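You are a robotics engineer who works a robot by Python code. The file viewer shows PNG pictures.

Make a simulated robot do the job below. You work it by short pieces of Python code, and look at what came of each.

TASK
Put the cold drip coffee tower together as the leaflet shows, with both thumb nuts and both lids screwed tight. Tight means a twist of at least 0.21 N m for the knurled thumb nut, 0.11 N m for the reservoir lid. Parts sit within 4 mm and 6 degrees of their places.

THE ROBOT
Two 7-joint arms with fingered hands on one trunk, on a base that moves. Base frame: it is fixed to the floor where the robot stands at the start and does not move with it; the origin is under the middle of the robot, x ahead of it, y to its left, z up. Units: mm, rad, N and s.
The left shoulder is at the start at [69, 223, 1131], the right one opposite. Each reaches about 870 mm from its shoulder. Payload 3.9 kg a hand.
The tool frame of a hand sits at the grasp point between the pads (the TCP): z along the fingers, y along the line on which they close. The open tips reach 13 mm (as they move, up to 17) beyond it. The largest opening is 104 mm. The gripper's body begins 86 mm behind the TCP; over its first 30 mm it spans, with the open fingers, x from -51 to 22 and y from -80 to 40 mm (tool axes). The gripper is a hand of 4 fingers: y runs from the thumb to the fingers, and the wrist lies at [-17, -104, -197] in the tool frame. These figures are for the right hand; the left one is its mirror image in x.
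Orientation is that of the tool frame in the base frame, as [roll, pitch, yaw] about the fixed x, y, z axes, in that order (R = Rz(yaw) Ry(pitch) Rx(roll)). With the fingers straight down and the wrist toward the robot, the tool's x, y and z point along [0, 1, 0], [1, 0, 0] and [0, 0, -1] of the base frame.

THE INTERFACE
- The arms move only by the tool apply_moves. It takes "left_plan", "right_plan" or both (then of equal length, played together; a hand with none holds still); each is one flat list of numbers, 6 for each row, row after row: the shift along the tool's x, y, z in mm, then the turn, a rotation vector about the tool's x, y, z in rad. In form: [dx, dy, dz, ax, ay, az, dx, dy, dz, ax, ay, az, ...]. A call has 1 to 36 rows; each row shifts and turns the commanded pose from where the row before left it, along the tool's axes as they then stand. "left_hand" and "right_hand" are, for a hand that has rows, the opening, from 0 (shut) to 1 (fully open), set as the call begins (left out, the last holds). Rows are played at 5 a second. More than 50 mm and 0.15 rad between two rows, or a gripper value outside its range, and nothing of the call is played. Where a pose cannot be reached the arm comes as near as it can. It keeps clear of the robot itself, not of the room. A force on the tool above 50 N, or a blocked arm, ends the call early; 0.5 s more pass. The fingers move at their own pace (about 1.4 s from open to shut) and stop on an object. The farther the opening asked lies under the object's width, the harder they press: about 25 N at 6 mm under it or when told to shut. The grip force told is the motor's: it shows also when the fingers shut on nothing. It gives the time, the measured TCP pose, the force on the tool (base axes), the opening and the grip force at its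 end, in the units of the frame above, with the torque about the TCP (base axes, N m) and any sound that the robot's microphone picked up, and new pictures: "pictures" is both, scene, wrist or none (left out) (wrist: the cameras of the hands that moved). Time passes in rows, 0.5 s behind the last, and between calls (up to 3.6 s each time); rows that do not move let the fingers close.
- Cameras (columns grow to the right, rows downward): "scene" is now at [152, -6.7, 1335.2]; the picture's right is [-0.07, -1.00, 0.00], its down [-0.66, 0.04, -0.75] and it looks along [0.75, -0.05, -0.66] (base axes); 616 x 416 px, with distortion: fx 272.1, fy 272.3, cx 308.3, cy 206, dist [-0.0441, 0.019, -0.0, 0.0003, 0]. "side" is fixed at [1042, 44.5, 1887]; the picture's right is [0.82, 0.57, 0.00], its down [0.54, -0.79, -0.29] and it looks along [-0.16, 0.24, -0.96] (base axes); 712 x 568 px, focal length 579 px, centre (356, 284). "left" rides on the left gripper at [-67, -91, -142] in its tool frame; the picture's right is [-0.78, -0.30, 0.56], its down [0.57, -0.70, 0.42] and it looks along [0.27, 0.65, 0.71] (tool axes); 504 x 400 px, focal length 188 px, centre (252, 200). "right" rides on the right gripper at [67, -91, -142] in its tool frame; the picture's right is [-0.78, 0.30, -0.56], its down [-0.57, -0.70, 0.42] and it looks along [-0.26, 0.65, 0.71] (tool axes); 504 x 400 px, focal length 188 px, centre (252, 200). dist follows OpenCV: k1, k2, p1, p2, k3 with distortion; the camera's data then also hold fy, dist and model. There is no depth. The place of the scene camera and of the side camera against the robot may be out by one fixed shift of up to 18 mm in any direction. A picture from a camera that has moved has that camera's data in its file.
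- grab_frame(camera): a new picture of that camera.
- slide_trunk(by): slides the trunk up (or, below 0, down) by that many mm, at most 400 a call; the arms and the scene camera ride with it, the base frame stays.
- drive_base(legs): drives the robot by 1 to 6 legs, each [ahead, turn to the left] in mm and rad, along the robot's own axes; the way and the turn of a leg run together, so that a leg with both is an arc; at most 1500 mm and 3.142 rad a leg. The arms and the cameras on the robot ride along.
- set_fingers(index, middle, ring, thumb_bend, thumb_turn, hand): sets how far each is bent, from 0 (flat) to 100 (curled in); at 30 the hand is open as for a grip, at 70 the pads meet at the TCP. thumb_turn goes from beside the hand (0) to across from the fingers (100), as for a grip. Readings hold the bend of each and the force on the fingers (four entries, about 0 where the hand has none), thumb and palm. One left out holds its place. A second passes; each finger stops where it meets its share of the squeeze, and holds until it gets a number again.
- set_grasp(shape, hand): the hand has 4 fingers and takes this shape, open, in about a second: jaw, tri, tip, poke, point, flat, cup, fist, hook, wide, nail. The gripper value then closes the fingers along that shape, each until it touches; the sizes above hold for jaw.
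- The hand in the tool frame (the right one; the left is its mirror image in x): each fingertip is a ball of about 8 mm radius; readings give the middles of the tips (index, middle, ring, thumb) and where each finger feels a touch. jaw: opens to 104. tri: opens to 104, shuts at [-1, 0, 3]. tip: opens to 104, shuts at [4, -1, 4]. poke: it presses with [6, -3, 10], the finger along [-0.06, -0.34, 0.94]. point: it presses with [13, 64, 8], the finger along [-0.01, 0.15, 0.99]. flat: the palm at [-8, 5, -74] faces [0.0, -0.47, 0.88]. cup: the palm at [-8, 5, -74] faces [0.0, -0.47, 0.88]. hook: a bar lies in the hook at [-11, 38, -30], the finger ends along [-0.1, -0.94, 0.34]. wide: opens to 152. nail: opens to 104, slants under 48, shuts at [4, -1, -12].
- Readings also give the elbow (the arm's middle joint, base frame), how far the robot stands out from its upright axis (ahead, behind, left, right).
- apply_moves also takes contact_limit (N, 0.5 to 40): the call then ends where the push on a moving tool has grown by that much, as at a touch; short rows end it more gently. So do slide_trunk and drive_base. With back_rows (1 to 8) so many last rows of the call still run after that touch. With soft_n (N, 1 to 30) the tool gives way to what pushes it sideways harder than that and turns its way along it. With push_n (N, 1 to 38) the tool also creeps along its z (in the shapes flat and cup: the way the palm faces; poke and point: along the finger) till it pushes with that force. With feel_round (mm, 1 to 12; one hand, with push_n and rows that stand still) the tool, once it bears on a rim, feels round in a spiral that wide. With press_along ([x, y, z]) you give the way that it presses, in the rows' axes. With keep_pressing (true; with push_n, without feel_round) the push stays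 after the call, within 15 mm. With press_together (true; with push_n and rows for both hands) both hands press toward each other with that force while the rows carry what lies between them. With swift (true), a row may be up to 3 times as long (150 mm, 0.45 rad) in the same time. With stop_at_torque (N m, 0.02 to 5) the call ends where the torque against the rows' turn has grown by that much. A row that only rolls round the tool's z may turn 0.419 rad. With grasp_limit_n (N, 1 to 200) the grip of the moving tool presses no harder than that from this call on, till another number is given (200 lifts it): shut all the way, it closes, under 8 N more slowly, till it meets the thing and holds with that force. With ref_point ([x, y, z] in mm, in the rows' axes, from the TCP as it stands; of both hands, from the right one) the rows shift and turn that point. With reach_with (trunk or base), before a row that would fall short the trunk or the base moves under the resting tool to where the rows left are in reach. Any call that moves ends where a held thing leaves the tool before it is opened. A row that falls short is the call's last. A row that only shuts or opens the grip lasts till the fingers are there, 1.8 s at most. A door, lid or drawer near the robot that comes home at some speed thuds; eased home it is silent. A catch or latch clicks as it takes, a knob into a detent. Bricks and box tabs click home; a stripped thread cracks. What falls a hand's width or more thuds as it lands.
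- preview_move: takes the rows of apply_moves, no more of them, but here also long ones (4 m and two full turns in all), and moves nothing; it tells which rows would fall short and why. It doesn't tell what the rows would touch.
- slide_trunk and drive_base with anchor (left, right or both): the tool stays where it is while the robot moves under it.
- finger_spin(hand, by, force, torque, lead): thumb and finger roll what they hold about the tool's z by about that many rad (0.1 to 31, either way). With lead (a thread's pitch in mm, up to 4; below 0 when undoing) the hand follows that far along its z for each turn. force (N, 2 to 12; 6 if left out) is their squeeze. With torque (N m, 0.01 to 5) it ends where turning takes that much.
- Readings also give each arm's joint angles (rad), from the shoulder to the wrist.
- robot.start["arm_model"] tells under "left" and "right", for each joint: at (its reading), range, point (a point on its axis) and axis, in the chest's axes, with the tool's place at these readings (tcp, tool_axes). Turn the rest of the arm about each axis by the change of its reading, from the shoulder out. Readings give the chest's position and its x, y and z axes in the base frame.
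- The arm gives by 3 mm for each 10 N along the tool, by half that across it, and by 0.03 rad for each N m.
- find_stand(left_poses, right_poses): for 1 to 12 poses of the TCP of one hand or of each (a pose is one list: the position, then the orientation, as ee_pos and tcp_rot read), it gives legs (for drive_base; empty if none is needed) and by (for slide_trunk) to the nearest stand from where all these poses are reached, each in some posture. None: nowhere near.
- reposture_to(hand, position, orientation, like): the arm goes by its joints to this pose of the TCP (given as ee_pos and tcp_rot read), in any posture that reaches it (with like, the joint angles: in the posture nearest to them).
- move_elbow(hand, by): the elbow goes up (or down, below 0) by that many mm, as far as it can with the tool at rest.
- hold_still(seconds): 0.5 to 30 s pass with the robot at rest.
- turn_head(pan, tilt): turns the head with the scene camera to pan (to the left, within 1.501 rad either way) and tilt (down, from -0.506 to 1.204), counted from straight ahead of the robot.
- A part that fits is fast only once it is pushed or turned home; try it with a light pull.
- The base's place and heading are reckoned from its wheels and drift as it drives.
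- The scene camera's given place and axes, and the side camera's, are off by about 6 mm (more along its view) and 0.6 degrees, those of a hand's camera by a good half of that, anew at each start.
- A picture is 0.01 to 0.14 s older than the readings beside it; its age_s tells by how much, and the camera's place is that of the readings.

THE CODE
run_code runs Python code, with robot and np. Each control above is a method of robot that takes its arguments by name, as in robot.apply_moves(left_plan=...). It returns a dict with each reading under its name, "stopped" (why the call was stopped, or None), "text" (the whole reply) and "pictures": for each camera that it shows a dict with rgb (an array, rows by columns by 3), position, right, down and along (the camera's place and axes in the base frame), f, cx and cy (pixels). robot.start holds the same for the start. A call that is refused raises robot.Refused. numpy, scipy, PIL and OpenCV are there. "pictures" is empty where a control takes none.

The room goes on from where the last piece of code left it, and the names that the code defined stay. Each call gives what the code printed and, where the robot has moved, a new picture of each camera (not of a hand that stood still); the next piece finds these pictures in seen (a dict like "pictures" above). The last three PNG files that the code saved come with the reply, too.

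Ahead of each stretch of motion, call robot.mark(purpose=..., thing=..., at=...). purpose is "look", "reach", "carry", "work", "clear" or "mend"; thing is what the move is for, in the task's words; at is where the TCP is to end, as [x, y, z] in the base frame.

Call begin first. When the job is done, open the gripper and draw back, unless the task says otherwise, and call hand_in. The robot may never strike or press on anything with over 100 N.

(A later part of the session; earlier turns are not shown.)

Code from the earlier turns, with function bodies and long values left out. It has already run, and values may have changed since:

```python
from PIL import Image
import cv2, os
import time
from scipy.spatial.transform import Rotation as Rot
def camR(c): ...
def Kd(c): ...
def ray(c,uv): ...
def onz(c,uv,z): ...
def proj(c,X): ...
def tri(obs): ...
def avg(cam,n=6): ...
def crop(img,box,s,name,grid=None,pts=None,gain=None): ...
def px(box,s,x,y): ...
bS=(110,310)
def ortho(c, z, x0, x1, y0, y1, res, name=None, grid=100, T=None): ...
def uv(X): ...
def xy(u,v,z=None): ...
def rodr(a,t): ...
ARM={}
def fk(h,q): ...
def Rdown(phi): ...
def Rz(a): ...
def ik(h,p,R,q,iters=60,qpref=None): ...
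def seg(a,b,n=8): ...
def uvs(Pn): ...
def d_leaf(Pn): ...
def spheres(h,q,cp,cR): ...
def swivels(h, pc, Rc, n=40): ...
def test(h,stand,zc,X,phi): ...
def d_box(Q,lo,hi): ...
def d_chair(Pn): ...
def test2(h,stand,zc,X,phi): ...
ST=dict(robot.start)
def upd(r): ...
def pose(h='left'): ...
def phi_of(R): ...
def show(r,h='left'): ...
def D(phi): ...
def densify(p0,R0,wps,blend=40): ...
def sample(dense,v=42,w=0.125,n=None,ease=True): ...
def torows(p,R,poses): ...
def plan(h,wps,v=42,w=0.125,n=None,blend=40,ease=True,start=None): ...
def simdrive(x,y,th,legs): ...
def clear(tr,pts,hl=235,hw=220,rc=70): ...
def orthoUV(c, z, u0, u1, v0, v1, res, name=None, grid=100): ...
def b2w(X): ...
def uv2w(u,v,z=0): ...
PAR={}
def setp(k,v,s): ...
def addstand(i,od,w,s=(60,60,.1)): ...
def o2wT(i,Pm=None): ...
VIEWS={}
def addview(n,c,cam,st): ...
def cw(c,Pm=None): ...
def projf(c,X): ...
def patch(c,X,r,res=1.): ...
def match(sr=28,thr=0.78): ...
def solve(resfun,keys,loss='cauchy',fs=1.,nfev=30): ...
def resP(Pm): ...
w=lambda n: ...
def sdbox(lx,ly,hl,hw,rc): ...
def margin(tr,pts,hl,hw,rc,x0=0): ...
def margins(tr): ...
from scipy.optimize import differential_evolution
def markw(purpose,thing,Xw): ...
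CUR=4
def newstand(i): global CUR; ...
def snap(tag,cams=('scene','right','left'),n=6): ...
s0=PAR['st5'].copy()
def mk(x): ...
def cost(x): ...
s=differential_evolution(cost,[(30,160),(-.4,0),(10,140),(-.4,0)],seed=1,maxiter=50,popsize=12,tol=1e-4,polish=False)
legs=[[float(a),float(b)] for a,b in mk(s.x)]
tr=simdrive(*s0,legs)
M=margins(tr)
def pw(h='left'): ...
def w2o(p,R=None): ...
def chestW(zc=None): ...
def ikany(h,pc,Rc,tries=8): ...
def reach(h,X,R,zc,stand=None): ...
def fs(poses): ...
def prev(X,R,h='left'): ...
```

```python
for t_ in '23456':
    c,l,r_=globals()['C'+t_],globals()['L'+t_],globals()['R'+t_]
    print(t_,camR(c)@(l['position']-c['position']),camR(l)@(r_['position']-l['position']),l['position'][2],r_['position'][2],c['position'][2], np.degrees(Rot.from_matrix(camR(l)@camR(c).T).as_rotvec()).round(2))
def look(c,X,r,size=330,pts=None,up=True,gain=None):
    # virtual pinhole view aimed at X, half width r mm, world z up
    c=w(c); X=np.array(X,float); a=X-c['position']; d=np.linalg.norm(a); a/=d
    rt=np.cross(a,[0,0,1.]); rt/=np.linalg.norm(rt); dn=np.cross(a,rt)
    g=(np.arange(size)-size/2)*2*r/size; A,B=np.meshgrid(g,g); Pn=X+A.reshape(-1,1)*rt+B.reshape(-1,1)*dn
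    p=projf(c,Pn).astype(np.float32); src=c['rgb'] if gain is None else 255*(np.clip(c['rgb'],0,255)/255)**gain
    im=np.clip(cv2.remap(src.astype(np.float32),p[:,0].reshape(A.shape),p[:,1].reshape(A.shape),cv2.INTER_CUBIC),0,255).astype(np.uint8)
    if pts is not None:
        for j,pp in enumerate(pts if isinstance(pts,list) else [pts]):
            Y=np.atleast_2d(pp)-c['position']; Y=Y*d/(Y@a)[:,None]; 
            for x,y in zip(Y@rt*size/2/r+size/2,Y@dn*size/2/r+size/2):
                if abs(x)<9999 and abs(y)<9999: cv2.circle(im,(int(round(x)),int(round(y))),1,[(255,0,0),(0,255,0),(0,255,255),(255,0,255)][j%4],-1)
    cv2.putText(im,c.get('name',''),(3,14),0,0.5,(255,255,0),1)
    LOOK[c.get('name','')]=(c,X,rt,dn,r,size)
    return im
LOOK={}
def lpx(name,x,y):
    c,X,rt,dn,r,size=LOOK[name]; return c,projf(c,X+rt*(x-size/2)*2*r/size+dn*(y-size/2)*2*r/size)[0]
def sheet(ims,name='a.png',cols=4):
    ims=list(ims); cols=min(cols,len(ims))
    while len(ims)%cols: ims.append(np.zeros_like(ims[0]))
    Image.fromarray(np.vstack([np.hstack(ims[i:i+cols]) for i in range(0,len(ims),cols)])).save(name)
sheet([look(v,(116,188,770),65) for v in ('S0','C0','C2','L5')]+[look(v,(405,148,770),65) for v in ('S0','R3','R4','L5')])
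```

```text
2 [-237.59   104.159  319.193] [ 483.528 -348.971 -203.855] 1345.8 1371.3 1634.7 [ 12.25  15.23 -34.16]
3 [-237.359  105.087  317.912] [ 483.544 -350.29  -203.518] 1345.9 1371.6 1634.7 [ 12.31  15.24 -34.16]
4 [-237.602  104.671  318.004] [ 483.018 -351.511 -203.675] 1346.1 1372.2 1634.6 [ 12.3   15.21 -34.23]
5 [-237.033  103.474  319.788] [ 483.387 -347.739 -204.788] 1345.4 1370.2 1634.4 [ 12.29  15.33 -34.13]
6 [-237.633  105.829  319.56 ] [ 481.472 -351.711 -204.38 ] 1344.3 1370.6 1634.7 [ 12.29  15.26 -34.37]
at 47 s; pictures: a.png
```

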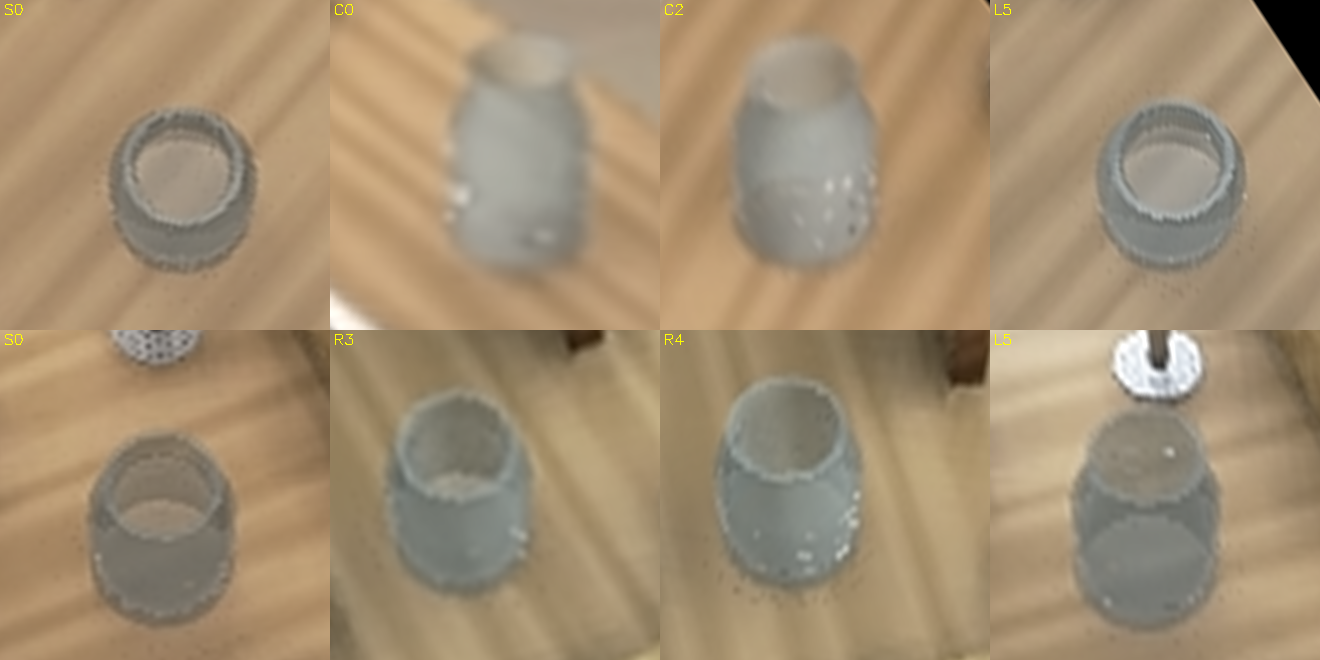

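```python
from scipy.spatial import ConvexHull
NC=36; ANG=np.arange(NC)*2*np.pi/NC; CS=np.column_stack([np.cos(ANG),np.sin(ANG)])*(1+0.0025)
class G:
    def __init__(s): s.V=[]; s.n=0; s.parts=[]; s.loops=[]; s.lines=[]
    def add(s,P): P=np.asarray(P,float); s.V.append(P); i=np.arange(s.n,s.n+len(P)); s.n+=len(P); return i
    def circ(s,r,z,x=0,y=0): return s.add(np.column_stack([CS*r+[x,y],np.full(NC,z)]))
    def rect(s,x0,x1,y0,y1,z): return s.add([(x0,y0,z),(x1,y0,z),(x1,y1,z),(x0,y1,z)])
    def part(s,*ix): s.parts.append(np.concatenate(ix))
    def loop(s,ix): s.loops.append(ix)
    def place(s,q):  # q: x,y,z,yaw[,tiltx,tilty]
        R=Rz(q[3]) if len(q)>3 else np.eye(3)
        if len(q)>4: R=Rot.from_rotvec([q[4],q[5],0]).as_matrix()@R
        s.X=np.vstack(s.V)@R.T+np.array(q[:3]); return s
SH={}; OBJ={}
def shape(f): SH[f.__name__]=f; return f
def geo(o,Pm=None):
    Pm=Pm or PAR; g=G(); SH[OBJ[o]](g,Pm.get('d_'+OBJ[o])); q=Pm['o_'+o]
    if o in ONTABLE: q=q.copy(); q[2]+=Pm['o_table'][2]
    return g.place(q)
ONTABLE=set()
def addobj(o,sh,q,s=None,ontable=False):
    OBJ[o]=sh; s=s if s is not None else [20,20,10,.2,.05,.05][:len(q)]
    if ontable: s=list(s); s[2]=0.01; ONTABLE.add(o)
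    else: ONTABLE.discard(o)
    setp('o_'+o,q,s)
@shape
def table(g,d): t=g.rect(-d[0]/2,d[0]/2,-d[1]/2,d[1]/2,0); g.part(t,g.rect(-d[0]/2,d[0]/2,-d[1]/2,d[1]/2,-d[2]))
@shape
def base(g,d):
    L,W_,H,so,sl,sw,po,pr=d; t=g.rect(-L/2,L/2,-W_/2,W_/2,H); g.part(t,g.rect(-L/2,L/2,-W_/2,W_/2,0)); g.loop(t)
    for s_ in(-1,1): g.loop(g.rect(s_*so-sw/2,s_*so+sw/2,-sl/2,sl/2,H)); g.loop(g.circ(pr,H,s_*po))
@shape
def top(g,d):
    L,W_,H,po,pr,so,sr=d; t=g.rect(-L/2,L/2,-W_/2,W_/2,0); g.part(t,g.rect(-L/2,L/2,-W_/2,W_/2,-H)); g.loop(t)
    for s_ in(-1,1): g.loop(g.circ(pr,0,s_*po)); g.loop(g.circ(sr,0,s_*so))
@shape
def shelf(g,d):
    L,yb,yf,LL,yl,H,po,pr=d; g.part(g.rect(-L/2,L/2,yf,yb,0),g.rect(-L/2,L/2,yf,yb,-H)); g.part(g.rect(-LL/2,LL/2,yl,yf,0),g.rect(-LL/2,LL/2,yl,yf,-H))
    for s_ in(-1,1): g.loop(g.circ(pr,0,s_*po))
@shape
def disc(g,d): t=g.circ(d[0],d[1]); g.part(t,g.circ(d[0],d[1]-d[2])); g.loop(g.circ(d[3],d[1]))
@shape
def lid(g,d): g.part(g.circ(d[0],d[1]),g.circ(d[0],0))
@shape
def nut(g,d): t=g.circ(d[0],d[1]); g.part(t,g.circ(d[0],d[2]))
@shape
def carafe(g,d):
    r,h1,rn,h2,H=d; g.part(g.circ(r,0),g.circ(r,h1),g.circ(rn,h2)); t=g.circ(rn,H); g.part(g.circ(rn,h2),t)
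@shape
def post(g,d):
    W_,T,H,sr,sh_=d[:5]; t=g.rect(-T/2,T/2,-W_/2,W_/2,H); g.part(t,g.rect(-T/2,T/2,-W_/2,W_/2,0)); g.part(g.circ(sr,H),g.circ(sr,H+sh_)); g.loop(t)
@shape
def filt(g,d): r,t,sr,H=d; g.part(g.circ(r,0),g.circ(r,t)); g.part(g.circ(sr,t),g.circ(sr,H))
def samples(g,c,step=2.):
    if ((g.X-c['position'])@c['along']).min()<15: return None
    p=projf(c,g.X); hulls=[ix[ConvexHull(p[ix]).vertices] for ix in g.parts]; S=[]; seen_=set()
    polys=[p[h].astype(np.float32) for h in hulls]
    for k,poly in enumerate(hulls+g.loops):
        acc=0
        for i,j in zip(poly,np.roll(poly,-1)):
            key=(min(i,j),max(i,j)); d=p[j]-p[i]; L=np.hypot(*d)
            if key in seen_ or L<1e-6 or L>3000: continue
            seen_.add(key); n=np.array([d[1],-d[0]])/L; ts=np.arange(acc,L,step); acc=(acc-L)%step
            for t_ in ts:
                if L>10 and (t_<1.5 or t_>L-1.5): continue
                f=t_/L; X=g.X[i]*(1-f)+g.X[j]*f; 
                if k<len(hulls) and len(hulls)>1:
                    x=p[i]+d*f
                    if any(cv2.pointPolygonTest(polys[m],(float(x[0]),float(x[1])),True)>-0.7 for m in range(len(hulls)) if m!=k): continue
                S.append((i,j,f,n[0],n[1]))
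    return np.array(S) if S else None
def spts(g,S): I=S[:,0].astype(int); J=S[:,1].astype(int); return g.X[I]*(1-S[:,2:3])+g.X[J]*S[:,2:3]
def measure(c,g,win=2.5,thr=7,step=2.,sel=None):
    S=samples(g,c,step)
    if S is None: return None
    X=spts(g,S); p=projf(c,X); h,w_=c['rgb'].shape[:2]; ok=(p[:,0]>4)&(p[:,0]<w_-5)&(p[:,1]>4)&(p[:,1]<h-5)
    if sel is not None: ok&=sel(X,p)
    m=c.get('mask')
    if m is not None: ok&=m[np.clip(p[:,1].astype(int),0,h-1),np.clip(p[:,0].astype(int),0,w_-1)]==0
    S,p=S[ok],p[ok]
    if len(S)<3: return None
    n=S[:,3:5]; tt=np.column_stack([-n[:,1],n[:,0]]); o=np.arange(-win-1,win+1.01,.25); img=c['rgb'].astype(np.float32); pr=0
    for a in(-.8,0,.8):
        q=(p[:,None]+o[None,:,None]*n[:,None]+a*tt[:,None]).astype(np.float32); pr=pr+cv2.remap(img,q[...,0],q[...,1],cv2.INTER_CUBIC)/3
    gr=np.linalg.norm(pr[:,4:]-pr[:,:-4],axis=2); oo=o[2:-2]
    pk=np.zeros_like(gr,bool); pk[:,1:-1]=(gr[:,1:-1]>=gr[:,:-2])&(gr[:,1:-1]>gr[:,2:])
    sc=np.where(pk,gr*np.exp(-oo**2/(2*(win*.6)**2)),0); k=np.clip(sc.argmax(1),1,len(oo)-2); a=np.arange(len(k))
    g0,g1,g2=gr[a,k-1],gr[a,k],gr[a,k+1]; d=oo[k]+.25*np.clip((g0-g2)/(2*(g0-2*g1+g2)-1e-9),-.5,.5); ok=(sc.max(1)>0)&(g1>thr)
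    if ok.sum()<3: return None
    return S[ok],(p+d[:,None]*n)[ok]
def efit(pairs,keys,wins=(3,2,1.5),fs=.5,step=2.,sel=None,extra=None,verbose=True,nfev=6):
    for win in wins:
        E={}
        for vn,o in pairs:
            m=measure(w(vn),geo(o),win,step=step*(3 if o=='table' else 1),sel=(sel or {}).get((vn,o),(sel or {}).get(o)))
            if m is not None: E[(vn,o)]=m
        vs={k[0] for k in E}; os_={k[1] for k in E}; cache={}
        def res(Pm):
            cs={}; gs={}; out=[]; kv={}; ko={}
            for v in vs:
                c=VIEWS[v]; kv[v]=b''.join(Pm[k].tobytes() for k in('cam_'+c['cam'],'st%d'%(0 if c['cam']=='side' else c['st']),'v_'+v) if k in Pm)
            for o in os_: ko[o]=b''.join(Pm[k].tobytes() for k in('o_'+o,'d_'+OBJ[o])+(('o_table',) if o in ONTABLE else ()) if k in Pm)
            for (v,o),(S,q) in E.items():
                key=(v,o,kv[v],ko[o])
                if key not in cache:
                    if v not in cs: cs[v]=cw(VIEWS[v],Pm)
                    if o not in gs: gs[o]=geo(o,Pm)
                    cache[key]=((projf(cs[v],spts(gs[o],S))-q)*S[:,3:5]).sum(1)
                out.append(cache[key])
            if extra: out.append(extra(Pm))
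            return np.concatenate(out)
        sd=solve(res,keys,fs=fs*win/wins[-1],nfev=nfev)
    rr=res(PAR); i=0; stat={}
    for k,(S,q) in E.items(): stat[k]=(len(S),float(np.median(np.abs(rr[i:i+len(S)])).round(2))); i+=len(S)
    if verbose:
        for k in keys:
            if not k.startswith('v_') or verbose>1: print(' ',k,PAR[k].round(2) if k[:2]=='d_' else PAR[k].round(3),'+-',sd[k].round(2) if k[:2]=='d_' else sd[k].round(3))
    return stat
def outline(v,objs,step=4.):
    out=[]
    for o in objs:
        g=geo(o); S=samples(g,w(v),step); out.append(spts(g,S) if S is not None else np.zeros((1,3)))
    return out
setp('d_table',[595,1069,25],10); addobj('table','table',[297,231,733.5,0])
setp('d_base',[279,124,19,113.6,70,16,51.7,29.5],5); addobj('base','base',[232.6,597.8,0,np.radians(74)],ontable=True)
setp('d_top',[262,80,8,52,25,113,4],5); addobj('top','top',[181,-116.5,768,np.pi/2])
setp('d_shelf',[222,40,-33,243,-46,8,52,24],5); addobj('shelf','shelf',[293.7,-118,766,np.pi/2])
setp('d_disc',[27,14,4,5],4); addobj('disc1','disc',[71.2,641.7,0],ontable=True); addobj('disc2','disc',[76.3,-39.2,0],ontable=True)
setp('d_lid',[29,9],4); addobj('lid1','lid',[181.4,299.7,0],ontable=True); addobj('lid2','lid',[223.3,112.9,0],ontable=True)
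setp('d_nut',[15,17,4],4); addobj('nut1','nut',[314.1,353.2,0],ontable=True); addobj('nut2','nut',[311.5,153.6,0],ontable=True)
setp('d_carafe',[28.5,52,22.5,68,78],5); addobj('car1','carafe',[113,183,0],ontable=True); addobj('car2','carafe',[405,148,0],ontable=True)
setp('d_filt',[19,2,4,88],4); addobj('f1','filt',[140.3,393.9,0],ontable=True); addobj('f2','filt',[489.5,110.5,0],ontable=True)
print('post1',tri([(w('S0'),px(bS,6,762,675)),(w('C0'),px((20,110),4,1108,32)),(w('L3'),(331.5,115.5))]),[onz(w('S0'),px(bS,6,*p),1010) for p in [(655,614),(637,673),(915,690),(905,748)]])
print('post2',tri([(w('S0'),(325,133)),(w('L4'),(448.5,22)),(w('R4'),(79,72))]),[onz(w('S0'),p,733.5) for p in [(316.3,207.3),(347.5,204)]])
sheet([look(v,(240,-118,766),170,440,pts=outline(v,['top','shelf'])) for v in ('S0','R2','R3')]+[look(v,(232,598,750),170,440,pts=outline(v,['base'])) for v in ('S0','R0','L6')],cols=3)
```

```text
post1 (array([  80.081,  507.17 , 1011.731]), [1.7, 2.3, 3.1]) [array([ 104.294,  529.809, 1010.   ]), array([  92.011,  537.815, 1010.   ]), array([  65.443,  474.236, 1010.   ]), array([  52.992,  480.527, 1010.   ])]
post2 (array([ 490.754,  235.738, 1018.987]), [1.1, 1.9, 1.8]) [array([492.362, 270.299, 733.5  ]), array([477.323, 204.088, 733.5  ])]
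at 47 s; pictures: a.png
```

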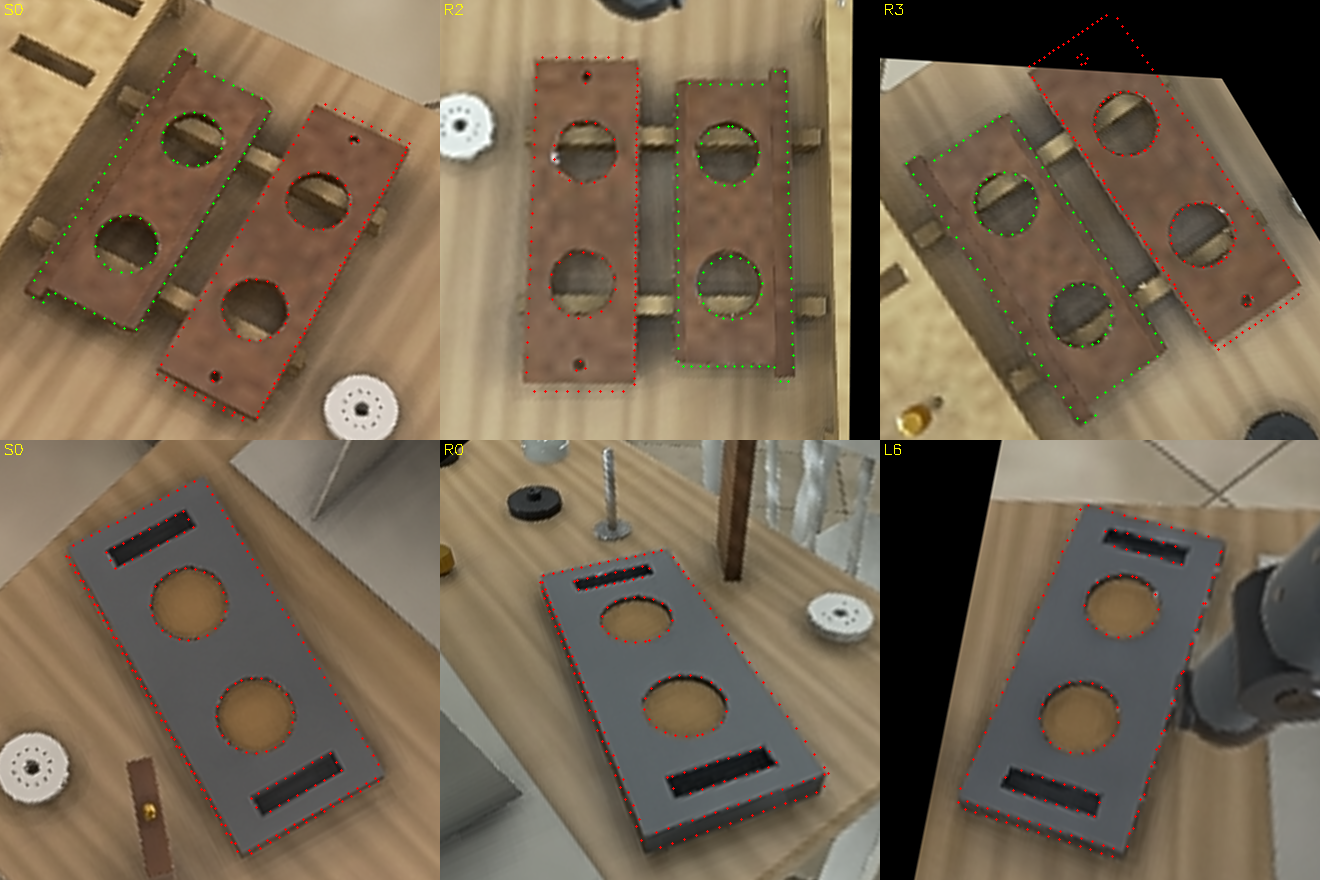

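```python
hp=np.array([(0,180),(30,200),(130,156),(180,142),(200,147),(255,178),(255,197),(238,208),(222,208),(245,238),(279,278),(291,321),(268,324),(228,296),(198,294),(160,256),(74,334),(46,400),(0,400)])
def mk_mask(c,polys):
    m=np.zeros(c['rgb'].shape[:2],np.uint8)
    for p in polys: cv2.fillPoly(m,[np.array(p,np.int32)],1)
    c['mask']=m
for n,c in VIEWS.items():
    if c['cam']=='left': mk_mask(c,[hp])
    elif c['cam']=='right': mk_mask(c,[hp*[-1,1]+[503,0]])
    elif n=='C0': mk_mask(c,[[(362,215),(430,170),(510,170),(510,416),(410,416)],[(147,151),(292,217),(256,353),(134,262)]])
    elif c['cam']=='scene': mk_mask(c,[[(0,226),(162,232),(162,265),(130,275),(130,330),(118,416),(0,416)],[(553,222),(616,222),(616,416),(585,416),(600,280),(553,258)]])
    if n!='S0': setp('v_'+n,np.zeros(6),[.6,.6,.6,.0012,.0012,.0012] if c['cam']!='scene' else [.4,.4,.4,.0008,.0008,.0008])
setp('d_top',[254,82,8,52,25,113,4],5); PAR['o_top'][1]+=0.5
setp('d_shelf',[219,41,-32,240,-46,8,52,24],5); PAR['o_shelf'][1]+=1.5
setp('d_base',[277,122,17,113.6,70,16,51.7,29.5],5); PAR['o_table'][2]=735
setp('d_post',[68,14,270,3,16],5); addobj('post1','post',[79.3,506,0,np.radians(145.4)],ontable=True); addobj('post2','post',[491.6,235.7,0,np.radians(167.2)],ontable=True)
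vis={'S0':'table base top shelf disc1 disc2 lid1 lid2 nut1 nut2 car1 car2 f1 f2 post1 post2','C0':'table base disc1 disc2 car1 f1 post1','R0':'table base disc1 nut1 lid1 f1 post1','L0':'f2 post2 table','R1':'disc1 table','L1':'table',
'C2':'table top disc2 car1 lid2','R2':'table top shelf disc2 nut1 nut2 base','C3':'table base disc1 lid1 lid2 nut1 nut2 car1 car2 f1 f2 post1 post2 shelf','R3':'table base top shelf lid1 lid2 nut1 nut2 car2 f2 post2','L3':'table disc1 lid1 nut1 f1 post1 base',
'C4':'table base lid1 lid2 nut1 nut2 car1 car2 f1 f2 post1 post2 shelf','R4':'top shelf nut2 car2 f2 post2','L4':'table base disc1 lid1 nut1 nut2 car2 f1 post1 post2',
'C5':'table base lid1 lid2 nut1 nut2 car1 car2 f1 f2 post1 post2 shelf','L5':'table base lid1 lid2 nut1 nut2 car1 car2 f1 f2 post2','R5':'top shelf f2 post2','C6':'table nut1 nut2 car2 f2 post2 shelf','L6':'table base lid1 lid2 nut1 nut2 car2 f1 f2 post2'}
PAIRS=[(v,o) for v,s_ in vis.items() for o in s_.split()]
t=time.time()
efit(PAIRS,[k for k in PAR if k[:2] in('o_','d_')],wins=(3.5,2.5),verbose=False); print(time.time()-t)
stat=efit(PAIRS,[k for k in PAR if k[:2]!='p_' and k!='v_R6'],wins=(2,1.5),fs=.4,step=2.5,nfev=5); print(time.time()-t)
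print({k:v for k,v in stat.items() if v[1]>0.35})
```

```text
6.876294374465942
  cam_side [ 0.953 -0.316 -0.001 -0.007  0.    -0.002] +- [2.345 2.46  2.668 0.    0.001 0.002]
  cam_scene [ 2.614  8.072  3.084 -0.005 -0.009 -0.002] +- [1.888 2.31  2.183 0.001 0.002 0.001]
  cam_left [ 0.349 -3.371  0.402 -0.007  0.001 -0.   ] +- [2.114 2.076 2.219 0.001 0.001 0.002]
  cam_right [ 1.948 -6.744  3.972  0.004 -0.006  0.   ] +- [2.159 2.127 2.217 0.001 0.001 0.001]
  st0 [ 794.21  1008.057   -2.509] +- [0.01 0.01 0.  ]
  st2 [ 559.73  -647.527   -3.144] +- [3.324 2.331 0.001]
  st3 [-263.408 -124.802   -5.317] +- [4.201 4.144 0.001]
  st4 [-186.823  -36.016   -5.646] +- [4.152 4.084 0.001]
  st5 [-192.716  -48.809    0.451] +- [4.145 4.058 0.001]
  st6 [-58.577  -8.691   0.156] +- [4.036 3.904 0.001]
  d_table [ 594.16 1075.01   27.58] +- [0.75 1.3  0.35]
  o_table [294.809 228.358 729.588   0.002] +- [2.287 2.132 2.564 0.002]
  d_base [279.84 123.74  21.77 113.75  70.52  16.63  51.93  29.95] +- [0.36 0.17 0.14 0.16 0.25 0.14 0.11 0.07]
  o_base [230.683 594.773  -0.      1.291] +- [2.026 2.103 0.01  0.002]
  d_top [255.18  84.64   0.49  51.67  24.94 113.7    3.75] +- [0.35 0.13 0.41 0.1  0.06 0.24 0.14]
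  o_top [ 181.225 -120.703  763.848    1.57 ] +- [2.755 2.378 2.559 0.002]
  d_shelf [224.39  41.59 -34.3  243.03 -49.01  -0.15  51.67  24.75] +- [0.33 0.1  0.32 0.45 0.13 0.38 0.1  0.06]
  o_shelf [ 292.992 -120.691  764.477    1.571] +- [2.723 2.291 2.563 0.002]
  d_disc [27.   15.23 -0.12  5.15] +- [0.11 0.25 0.34 0.16]
  o_disc1 [ 68.98  638.402   0.   ] +- [2.081 2.269 0.01 ]
  o_disc2 [ 76.218 -43.136   0.   ] +- [2.69  2.442 0.01 ]
  d_lid [29.36 11.05] +- [0.06 0.28]
  o_lid1 [179.459 297.433   0.001] +- [2.26  2.209 0.01 ]
  o_lid2 [221.13  111.099  -0.   ] +- [2.444 2.237 0.01 ]
  d_nut [14.1  21.64  6.66] +- [0.1  0.31 0.34]
  o_nut1 [311.641 351.079   0.   ] +- [2.17  2.089 0.01 ]
  o_nut2 [309.34  151.508  -0.   ] +- [2.373 2.155 0.01 ]
  d_carafe [27.53 53.12 18.82 74.56 84.71] +- [0.1  0.8  0.39 3.81 0.84]
  o_car1 [104.667 185.489   0.   ] +- [2.404 2.319 0.01 ]
  o_car2 [395.039 151.536  -0.   ] +- [2.353 2.102 0.01 ]
  d_filt [19.18  5.01  4.59 85.39] +- [0.09 0.44 0.1  0.66]
  o_f1 [138.477 391.165   0.   ] +- [2.196 2.227 0.01 ]
  o_f2 [489.961 108.724   0.001] +- [2.383 2.076 0.01 ]
  d_post [ 68.94  15.08 263.47   2.58  19.51] +- [0.13 0.08 0.37 0.21 0.63]
  o_post1 [ 77.645 505.875   0.      2.541] +- [2.142 2.271 0.01  0.003]
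  o_post2 [490.661 234.054   0.      2.966] +- [2.237 2.023 0.01  0.003]
20.00895929336548
{('S0', 'car2'): (38, 0.41), ('C0', 'car1'): (24, 0.42), ('L0', 'f2'): (35, 0.61), ('C3', 'car1'): (28, 0.4), ('C3', 'car2'): (29, 0.57), ('R3', 'table'): (76, 0.39), ('R3', 'car2'): (29, 0.54), ('L3', 'table'): (162, 0.53), ('C4', 'car2'): (27, 0.54), ('R4', 'car2'): (38, 0.62), ('L4', 'car2'): (36, 0.71), ('C5', 'car2'): (27, 0.52), ('C5', 'f2'): (21, 0.4), ('L5', 'table'): (108, 0.43), ('L5', 'car1'): (37, 0.44), ('L5', 'car2'): (34, 0.73), ('R5', 'f2'): (29, 0.39), ('C6', 'table'): (55, 0.41), ('C6', 'car2'): (28, 0.58), ('C6', 'f2'): (18, 0.36), ('L6', 'nut2'): (20, 0.72)}
at 47 s; pictures: none, as the robot has not moved
```

```python
def ov(v,o,r,dz=0,size=330,objs=None,step=3.,gain=None):
    X=geo(o).X; X=(X.min(0)+X.max(0))/2+[0,0,dz]; return look(v,X,r,size,pts=outline(v,objs or [o],step),gain=gain)
sheet([ov(v,'car1',60) for v in ('S0','C0','C2','L5')]+[ov(v,'car2',60) for v in ('S0','R3','L4','L6')])
sheet([ov(v,'post1',160,size=440,step=8) for v in ('R0','L3','L4')]+[ov(v,'post2',160,size=440,step=8) for v in ('L0','R4','L5')],'b.png',3)
```

```text
at 47 s; pictures: a.png, b.png
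```

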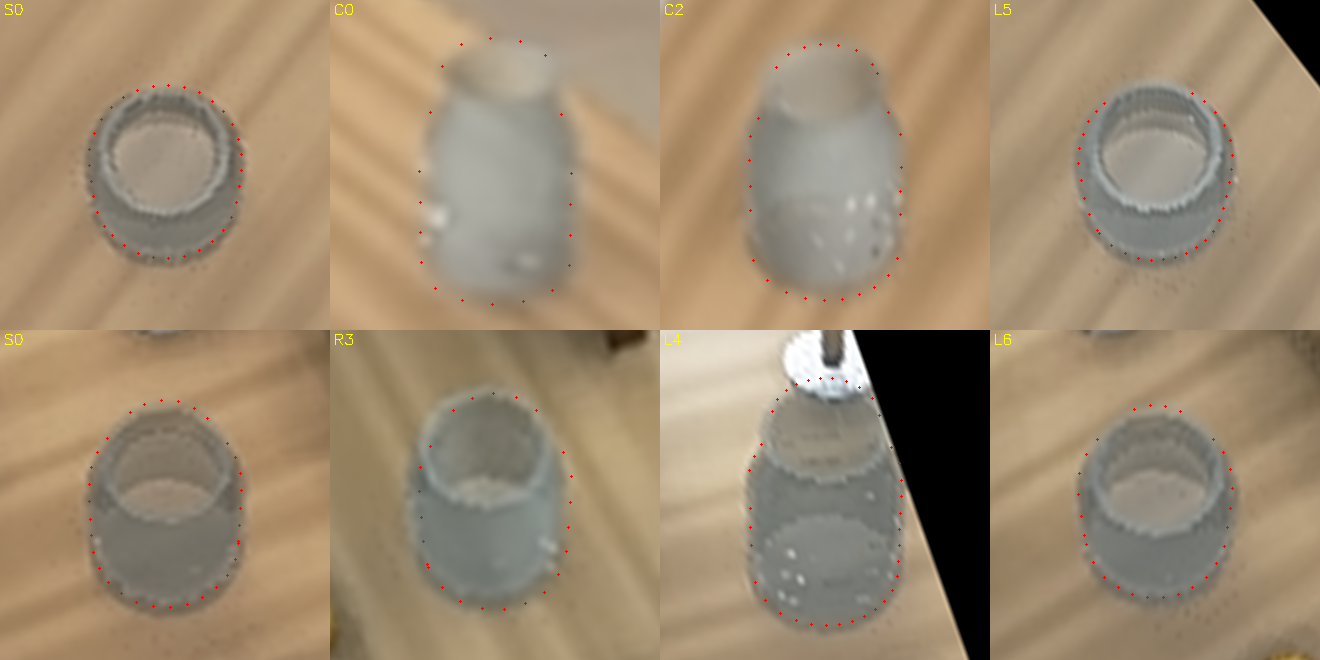

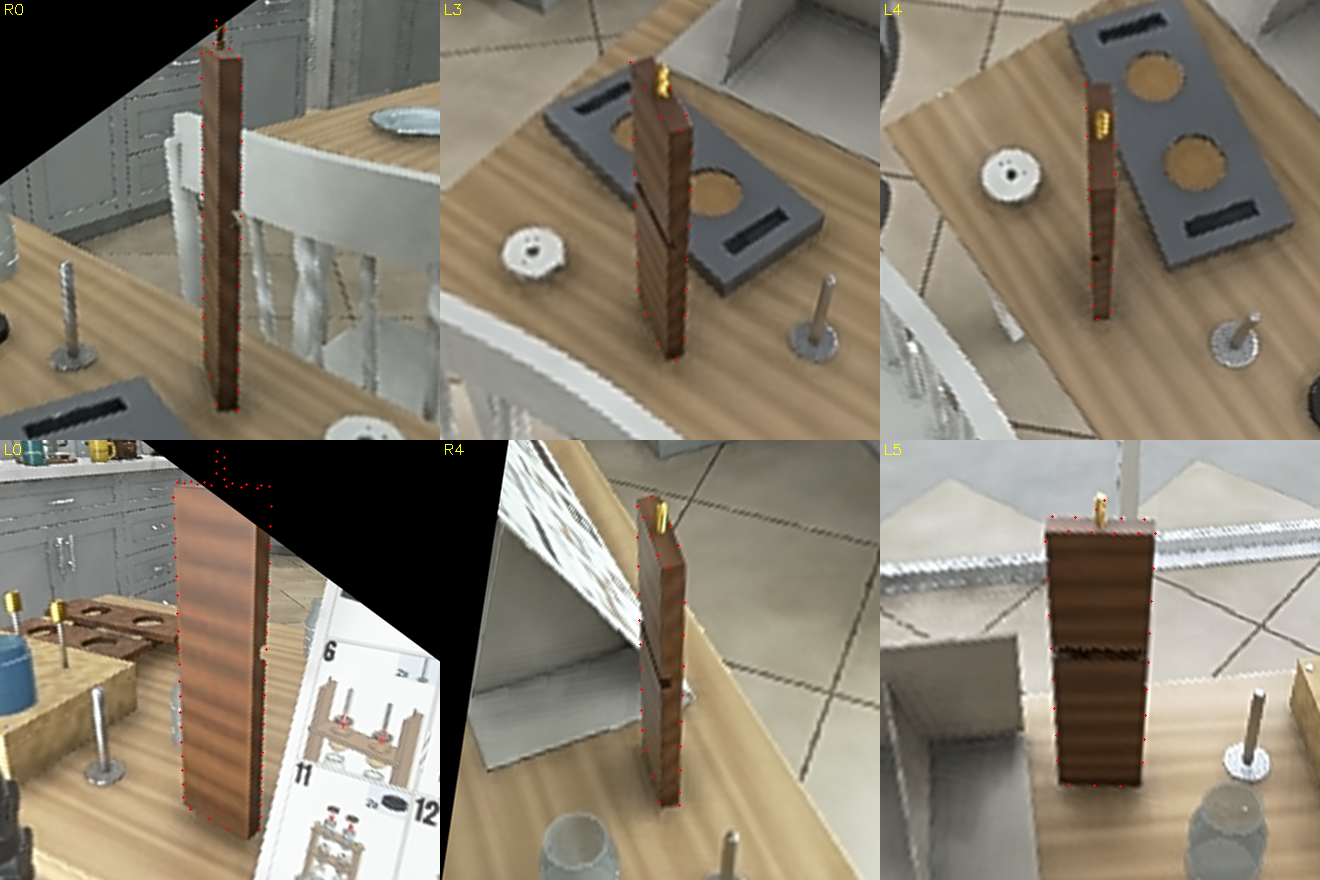

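```python
_cw=cw
def cw(c,Pm=None):
    Pm=Pm or PAR; d=_cw(c,Pm); k=Pm.get('cam_i'+c['cam'])
    if k is not None:
        d['f']=c['f']*(1+k[0]); d['fy']=c.get('fy',c['f'])*(1+k[0]); ds=np.array(c.get('dist',np.zeros(5)),float); ds[0]+=k[1]; d['dist']=ds
    return d
for k in('left','right','scene','side'): setp('cam_i'+k,[0,0],[.01,.01])
import inspect
@shape
def carafe(g,d):
    r,h1,rn,h2,H=d; g.part(g.circ(r,0),g.circ(r,h1),g.circ(rn,h2)); t=g.circ(rn,H); g.part(g.circ(rn,h2),t)
setp('d_carafe',[29,50,22.5,68,79],[1,3,.7,3,3])
setp('d_top',PAR['d_top']*[1,1,0,1,1,1,1]+[0,0,7,0,0,0,0],[5,5,1,5,5,5,5]); setp('d_shelf',[221,41,-34,241,-48,7,51.7,24.7],[5,5,5,5,5,1,5,5]); setp('d_disc',[27,15,3,5],[3,3,1,3])
def efit(pairs,keys,wins=(3,2,1.5),fs=.5,step=2.,sel=None,extra=None,verbose=True,nfev=6,thr=7):
    for win in wins:
        E={}
        for vn,o in pairs:
            m=measure(w(vn),geo(o),win,thr=thr,step=step*(3 if o=='table' else 1),sel=(sel or {}).get((vn,o),(sel or {}).get(o)))
            if m is not None: E[(vn,o)]=m
        vs={k[0] for k in E}; os_={k[1] for k in E}; cache={}
        def res(Pm):
            cs={}; gs={}; out=[]; kv={}; ko={}
            for v in vs:
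                c=VIEWS[v]; kv[v]=b''.join(Pm[k].tobytes() for k in('cam_'+c['cam'],'cam_i'+c['cam'],'st%d'%(0 if c['cam']=='side' else c['st']),'v_'+v) if k in Pm)
            for o in os_: ko[o]=b''.join(Pm[k].tobytes() for k in('o_'+o,'d_'+OBJ[o])+(('o_table',) if o in ONTABLE else ()) if k in Pm)
            for (v,o),(S,q) in E.items():
                key=(v,o,kv[v],ko[o])
                if key not in cache:
                    if v not in cs: cs[v]=cw(VIEWS[v],Pm)
                    if o not in gs: gs[o]=geo(o,Pm)
                    cache[key]=((projf(cs[v],spts(gs[o],S))-q)*S[:,3:5]).sum(1)
                out.append(cache[key])
            if extra: out.append(extra(Pm))
            return np.concatenate(out)
        sd=solve(res,keys,fs=fs*win/wins[-1],nfev=nfev)
    rr=res(PAR); i=0; stat={}
    for k,(S,q) in E.items(): stat[k]=(len(S),float(np.median(np.abs(rr[i:i+len(S)])).round(2))); i+=len(S)
    if verbose:
        for k in keys:
            if not k.startswith('v_') or verbose>1: print(' ',k,PAR[k].round(2) if k[:2]=='d_' else PAR[k].round(3),*(('+-',sd[k].round(3)) if verbose>1 else ()))
    return stat
t=time.time()
stat=efit(PAIRS,[k for k in PAR if k[:2]!='p_' and k!='v_R6'],wins=(2.5,2,1.5),fs=.4,step=2.5,nfev=8); print(time.time()-t)
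print({k:v for k,v in stat.items() if v[1]>0.35}); print({k:PAR[k].round(4).tolist() for k in PAR if k[:3] in('v_L','v_R')})
sheet([ov(v,'car1',60) for v in ('S0','C0','C2','L5')]+[ov(v,'car2',60) for v in ('S0','R3','L4','L6')])
```

```text
cam_side [-1.128  1.247  8.091 -0.005  0.    -0.003]
  cam_scene [ 2.267  8.723  2.334 -0.005 -0.008 -0.002]
  cam_left [ 0.868 -1.876 -0.541 -0.005  0.001 -0.001]
  cam_right [ 2.522 -5.079  2.622  0.004 -0.006  0.001]
  st0 [ 794.21  1008.057   -2.509]
  st2 [ 559.729 -647.142   -3.143]
  st3 [-261.682 -122.219   -5.317]
  st4 [-184.698  -33.82    -5.645]
  st5 [-190.42   -46.916    0.451]
  st6 [-56.295  -7.03    0.157]
  d_table [ 594.32 1075.79   27.51]
  o_table [295.583 229.363 729.507   0.002]
  d_base [279.85 123.8   21.77 113.74  70.55  16.63  51.96  29.96]
  o_base [231.531 596.052  -0.      1.291]
  d_top [255.36  84.63   1.6   51.79  25.03 113.81   3.79]
  o_top [ 182.387 -119.794  763.84     1.57 ]
  d_shelf [224.64  41.51 -34.39 243.38 -49.1    0.19  51.73  24.78]
  o_shelf [ 294.216 -119.751  764.338    1.572]
  d_disc [26.92 15.31  0.29  5.15]
  o_disc1 [ 69.818 639.568   0.   ]
  o_disc2 [ 77.286 -42.084  -0.   ]
  d_lid [29.38 10.93]
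  o_lid1 [180.411 298.694   0.001]
  o_lid2 [222.248 112.282  -0.   ]
  d_nut [13.99 21.69  5.73]
  o_nut1 [312.696 352.464   0.   ]
  o_nut2 [310.597 152.828  -0.   ]
  d_carafe [28.59 54.14 20.1  68.44 81.24]
  o_car1 [104.675 188.476   0.   ]
  o_car2 [393.464 153.966   0.   ]
  d_filt [19.2   4.79  4.53 84.31]
  o_f1 [139.389 392.47    0.   ]
  o_f2 [491.528 109.859   0.001]
  d_post [ 68.97  15.09 263.27   2.67  19.49]
  o_post1 [ 78.472 507.18    0.001   2.541]
  o_post2 [491.933 235.481  -0.      2.966]
  cam_ileft [-0.001  0.   ]
  cam_iright [0.001 0.   ]
  cam_iscene [-0.001 -0.   ]
  cam_iside [-0.007 -0.002]
36.08191776275635
{('R0', 'nut1'): (23, 0.37), ('L0', 'f2'): (33, 0.81), ('R3', 'table'): (77, 0.4), ('R3', 'nut2'): (16, 0.36), ('L3', 'table'): (162, 0.58), ('C5', 'f2'): (18, 0.4), ('L5', 'table'): (109, 0.43), ('R5', 'f2'): (29, 0.45)}
{'v_L0': [-0.3561, 0.4566, 0.6055, 0.0006, 0.001, 0.0012], 'v_R0': [0.228, -0.6935, 0.2134, -0.0001, -0.0007, -0.0], 'v_L1': [0.3206, -0.123, -0.0798, -0.0008, -0.0004, 0.0], 'v_R1': [0.4642, 0.4233, 0.0836, -0.0002, -0.0002, 0.0008], 'v_R2': [0.3606, -0.1231, 0.0746, 0.0003, -0.0003, 0.001], 'v_R3': [0.2667, 0.0536, 0.1087, 0.0004, -0.0005, 0.0002], 'v_L3': [-0.0328, 0.1006, -0.4418, 0.0013, 0.0007, -0.0012], 'v_R4': [0.331, 0.018, -0.521, -0.0001, -0.0005, -0.0017], 'v_L4': [0.2505, 0.158, -0.3155, 0.0003, 0.0006, 0.0013], 'v_R5': [0.3638, -0.1871, 0.0809, 0.0, 0.0003, -0.0001], 'v_L5': [-0.6492, -0.0303, -0.6073, -0.0007, 0.0019, -0.0013], 'v_R6': [0.0, 0.0, 0.0, 0.0, 0.0, 0.0], 'v_L6': [0.4279, -0.0099, 0.8549, -0.0017, -0.0011, 0.0]}
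at 47 s; pictures: a.png
```

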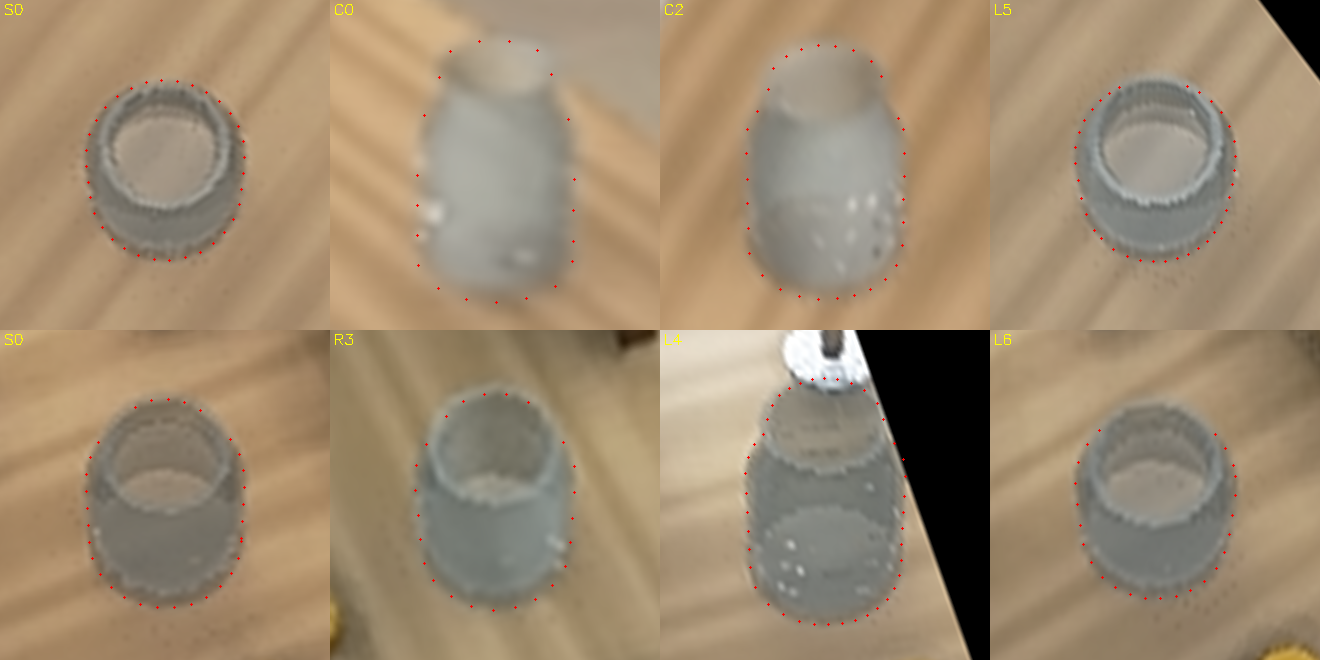

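```python
for k,o in {'TR':[(w('S0'),(62.3,273.2)),(w('C0'),(289.2,219)),(w('L4'),(249.5,128))],'TL':[(w('S0'),(307.5,195.5)),(w('C0'),(149.3,153.5)),(w('L4'),(408.5,82))],'BL':[(w('C0'),(137.2,261.2)),(w('L0'),(314,147))],'gus':[(w('S0'),(263,211)),(w('L4'),(371.5,102))]}.items(): print(k,*tri(o))
ZT=lambda: PAR['o_table'][2]
OBS_BOX={'chair':((-75,490,430),(45,225,432),0),'rack':((462,-117,760),(100,182,32),0),'table':((296,229,715),(297,538,14.5),0),'foot':((455,505,732),(98,212,3),0),'gus1':((410,362,800),(45,3,70),0),'gus2':((410,648,800),(45,3,70),0)}
def d_obb(Pn,b):
    c,hs,yaw=b; Q=np.abs((Pn-np.array(c))@Rz(yaw))-np.array(hs); return np.linalg.norm(np.maximum(Q,0),axis=1)+np.minimum(Q.max(1),0)
def d_leafW(Pn):
    a=np.array([540,733.]); b=np.array([394,1003.]); d=b-a; Q=Pn[:,[0,2]]
    t=np.clip((Q-a)@d/(d@d),0,1); e=Q-(a+t[:,None]*d); dy=np.maximum(0,np.maximum(292-Pn[:,1],Pn[:,1]-716)); return np.sqrt((e**2).sum(1)+dy**2)-3
def objbox(o):
    g=G(); SH[OBJ[o]](g,PAR.get('d_'+OBJ[o])); V_=np.vstack(g.V); lo,hi=V_.min(0),V_.max(0); q=PAR['o_'+o].copy()
    if o in ONTABLE: q[2]+=ZT()
    yaw=q[3] if len(q)>3 else 0; return (q[:3]+Rz(yaw)@((lo+hi)/2),(hi-lo)/2,yaw)
def hand_spheres(op=104,ring=104,h='left'):
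    Pn=[];r=[]
    for x,o in((-11,op),(11,op),(35,ring)):
        yt=o/2+8; k=(x,0.62*yt+27,-38); Pn+=list(seg(np.array([x,yt,4.]),np.array(k),5))+list(seg(np.array(k),np.array([x,32,-85.]),4)); r+=[9,9.5,10,11,11.5,11.5,12,12,12]
    yt=op/2+8; k=(0,-(0.5*yt+26),-42); Pn+=list(seg(np.array([0,-yt,2.]),np.array(k),5))+list(seg(np.array(k),np.array([0,-55,-95.]),4)); r+=[9,10,11,12,13,14,16,19,22]
    for x in(-2,31):
        for y,z in((20,-103),(-20,-108),(-55,-120)): Pn.append((x,y,z)); r.append(21)
    Pn+=[(15,-70,-150),(17,-104,-197),(-67,-91,-142),(-40,-85,-150)]; r+=[44,52,22,18]
    Pn=np.array(Pn,float)
    if h=='right': Pn[:,0]*=-1
    return Pn,np.array(r,float)
def check(ps,h='left',skip=(),op=104,ring=104,held=None,zc=None,q0=None,lim=25,verbose=True):
    cp,cR=chestW(zc); q=np.array(ST[h+'_joint angles'] if q0 is None else q0); HP,HR=hand_spheres(op,ring,h); worst={}; bad=[]
    boxes=dict(OBS_BOX); boxes.update({o:objbox(o) for o in OBJ if o!='table'})
    for i,(p,R) in enumerate(ps):
        q,e=ik(h,cR.T@(p-cp),cR.T@R,q,25)
        if e>3e-3: bad.append(i)
        _,_,pts,_=fk(h,q); A=np.vstack([seg(pts[2],pts[3],5),seg(pts[3],pts[4],3),seg(pts[4],pts[5],6)])@cR.T+cp
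        groups={'hand':(HP@R.T+p,HR),'arm':(A,np.r_[[58]*5,[55]*3,[47]*6])}
        if held is not None: groups['held']=(held[0]@R.T+p,held[1])
        for gn,(Pn,r_) in groups.items():
            ds={k:(d_obb(Pn,b)-r_).min() for k,b in boxes.items() if k not in skip}; ds['leaflet']=(d_leafW(Pn)-r_).min()
            for k,d in ds.items():
                if d<worst.get((gn,k),(lim,))[0]: worst[(gn,k)]=(round(d),i)
    if verbose: print('rows',len(ps),'ikfail',bad,'q',q.round(2),'elbow',(pts[3]@cR.T+cp).round(0),'near',worst)
    return q
def planw(wps,h='left',start=None,**kw): return plan(h,wps,start=start if start is not None else pw(h),**kw)
c=w('L6'); p,R=pw(); print(p,phi_of(R),'cam in tool',R.T@(c['position']-p))
tips=np.array(ST['left_fingertips'])@R.T+p
pts=[projf(c,t_+8*np.column_stack([CS[:,0]*c['right'][j]+CS[:,1]*c['down'][j] for j in range(3)]))[::3] for t_ in tips]
crop(c,(170,140,320,330),5,'a.png',pts=np.vstack(pts))
P2=PAR['o_car2']; rows,ps=planw([((372,168,1085),25,80),((P2[0],P2[1],960),35,60),((P2[0],P2[1],865),35)]); check(ps,op=84)
```

```text
TR [400.76  713.843 995.371] [2.5, 1.3, 2.7]
TL [398.981 297.753 989.699] [3.1, 4.7, 7.3]
BL [549.152 293.859 733.267] [0.6, 0.6]
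gus [425.901 374.03  934.313] [2.8, 2.8]
[ 325.099  342.825 1203.6  ] 8.794521246444805 cam in tool [ -68.477  -90.655 -142.266]
rows 12 ikfail [0] q [-0.15 -0.12 -0.5   1.37 -0.8  -0.99  1.2 ] elbow [ -29.  172. 1144.] near {}
at 47 s; pictures: a.png
```

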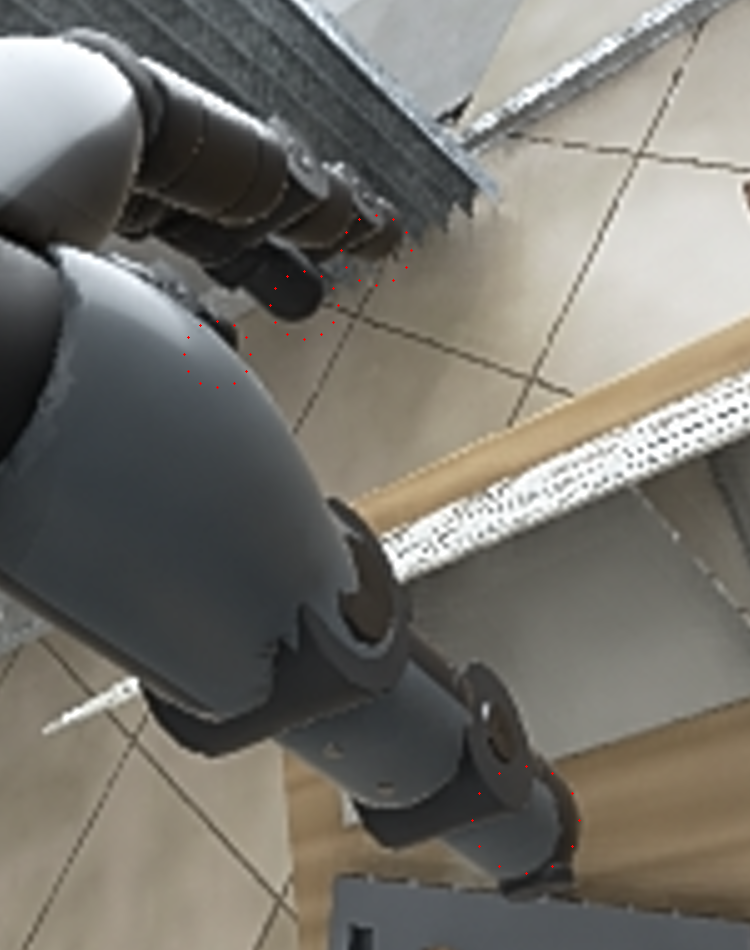

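```python
VN=[10]
def showw(r,h='left'):
    p,R=pw(h); Rw=o2wT(CUR)[0]; F=Rw@np.array(ST[h+'_contact_force']); T=Rw@np.array(ST[h+'_ft_torque']); e=Rw@np.array(ST[h+'_elbow'])+o2wT(CUR)[1]
    print('t',ST['t'],h[0],'p',p.round(1),'phi %.1f'%phi_of(R),'tilt',np.degrees(R[:2,2]).round(1),'F',F.round(1),'T',T.round(2),'w',ST[h+'_grip_width'],'gf',ST[h+'_gripper_force'],'elb',e.round(0),'q',np.round(ST[h+'_joint angles'],2),'zc',ST['chest position'][2])
    known=('t:','left_','right_','trunk travel','robot x','stands out','chest ','head pan','stops so far','left joints allow','right joints allow')
    for l in r['text'].split('\n'):
        if not l.startswith(known): print('   >',l)
def go(wps,h='left',hand=None,v=42,w_=0.125,n=None,blend=40,ease=True,tail=0,pre=True,chk=None,start=None,**kw):
    rows,ps=planw(wps,h,start=start,v=v,w=w_,n=n,blend=blend,ease=ease); rows+=[0.]*6*tail
    if chk is not None: check(ps,h,**chk)
    if pre:
        t=robot.preview_move(**{h+'_plan':rows})['text']
        if not t.startswith('every row'): print('PREVIEW:',t.split('\n')[0]); raise RuntimeError('not in reach; nothing moved')
    if hand is not None: kw[h+'_hand']=float(hand)
    r=upd(robot.apply_moves(**{h+'_plan':rows},**kw)); showw(r,h); return r
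def shot(cam='left',n=8):
    VN[0]+=1; nm={'scene':'C','right':'R','left':'L','side':'S'}[cam]+str(VN[0])
    c=addview(nm,avg(cam,n if cam in('left','right') else 2),'scene2' if cam=='scene' else cam,CUR); c['ST']=dict(ST)
    if cam!='side': setp('v_'+nm,np.zeros(6),[.6,.6,.6,.0012,.0012,.0012])
    return nm
setp('cam_scene2',PAR['cam_scene'],[6,6,6,.004,.004,.004])
markw('look','base plate and parts',pw()[0])
r=upd(robot.turn_head(pan=0.9,tilt=1.0))
markw('reach','carafe',(P2[0],P2[1],771))
r=upd(robot.set_grasp(shape='tri',hand='left')); print(ST['left_fingertips'],ST['left_bend'])
r=go([((372,168,1085),25,80),((P2[0],P2[1],960),35,60),((P2[0],P2[1],865),35)],hand=0.8)
print(ST['left_fingertips']); v1=shot(); c1=shot('scene'); print(v1,c1)
```

```text
[[-11.9, 58.7, 2.9], [10.9, 59.7, 4.1], [29.6, -7.2, -50.9], [-0.2, -59.9, 1.1]] [30.0, 30.0, 93.0, 30.0, 98.0]
t 52.2 l p [393.  152.9 864.9] phi 35.3 tilt [-0.   0.1] F [ 1.4 -0.3 -0.8] T [-0.01  0.01 -0.05] w 85.6 gf 0.2 elb [   8.  269. 1144.] q [ 0.05  0.22 -0.86  1.43 -0.49 -1.18  1.51] zc 1430.8
[[-11.6, 48.9, 3.4], [11.3, 49.5, 3.8], [30.3, -6.9, -54.6], [-0.9, -49.4, 2.3]]
L11 C12
at 52 s; pictures: scene, left, side
```

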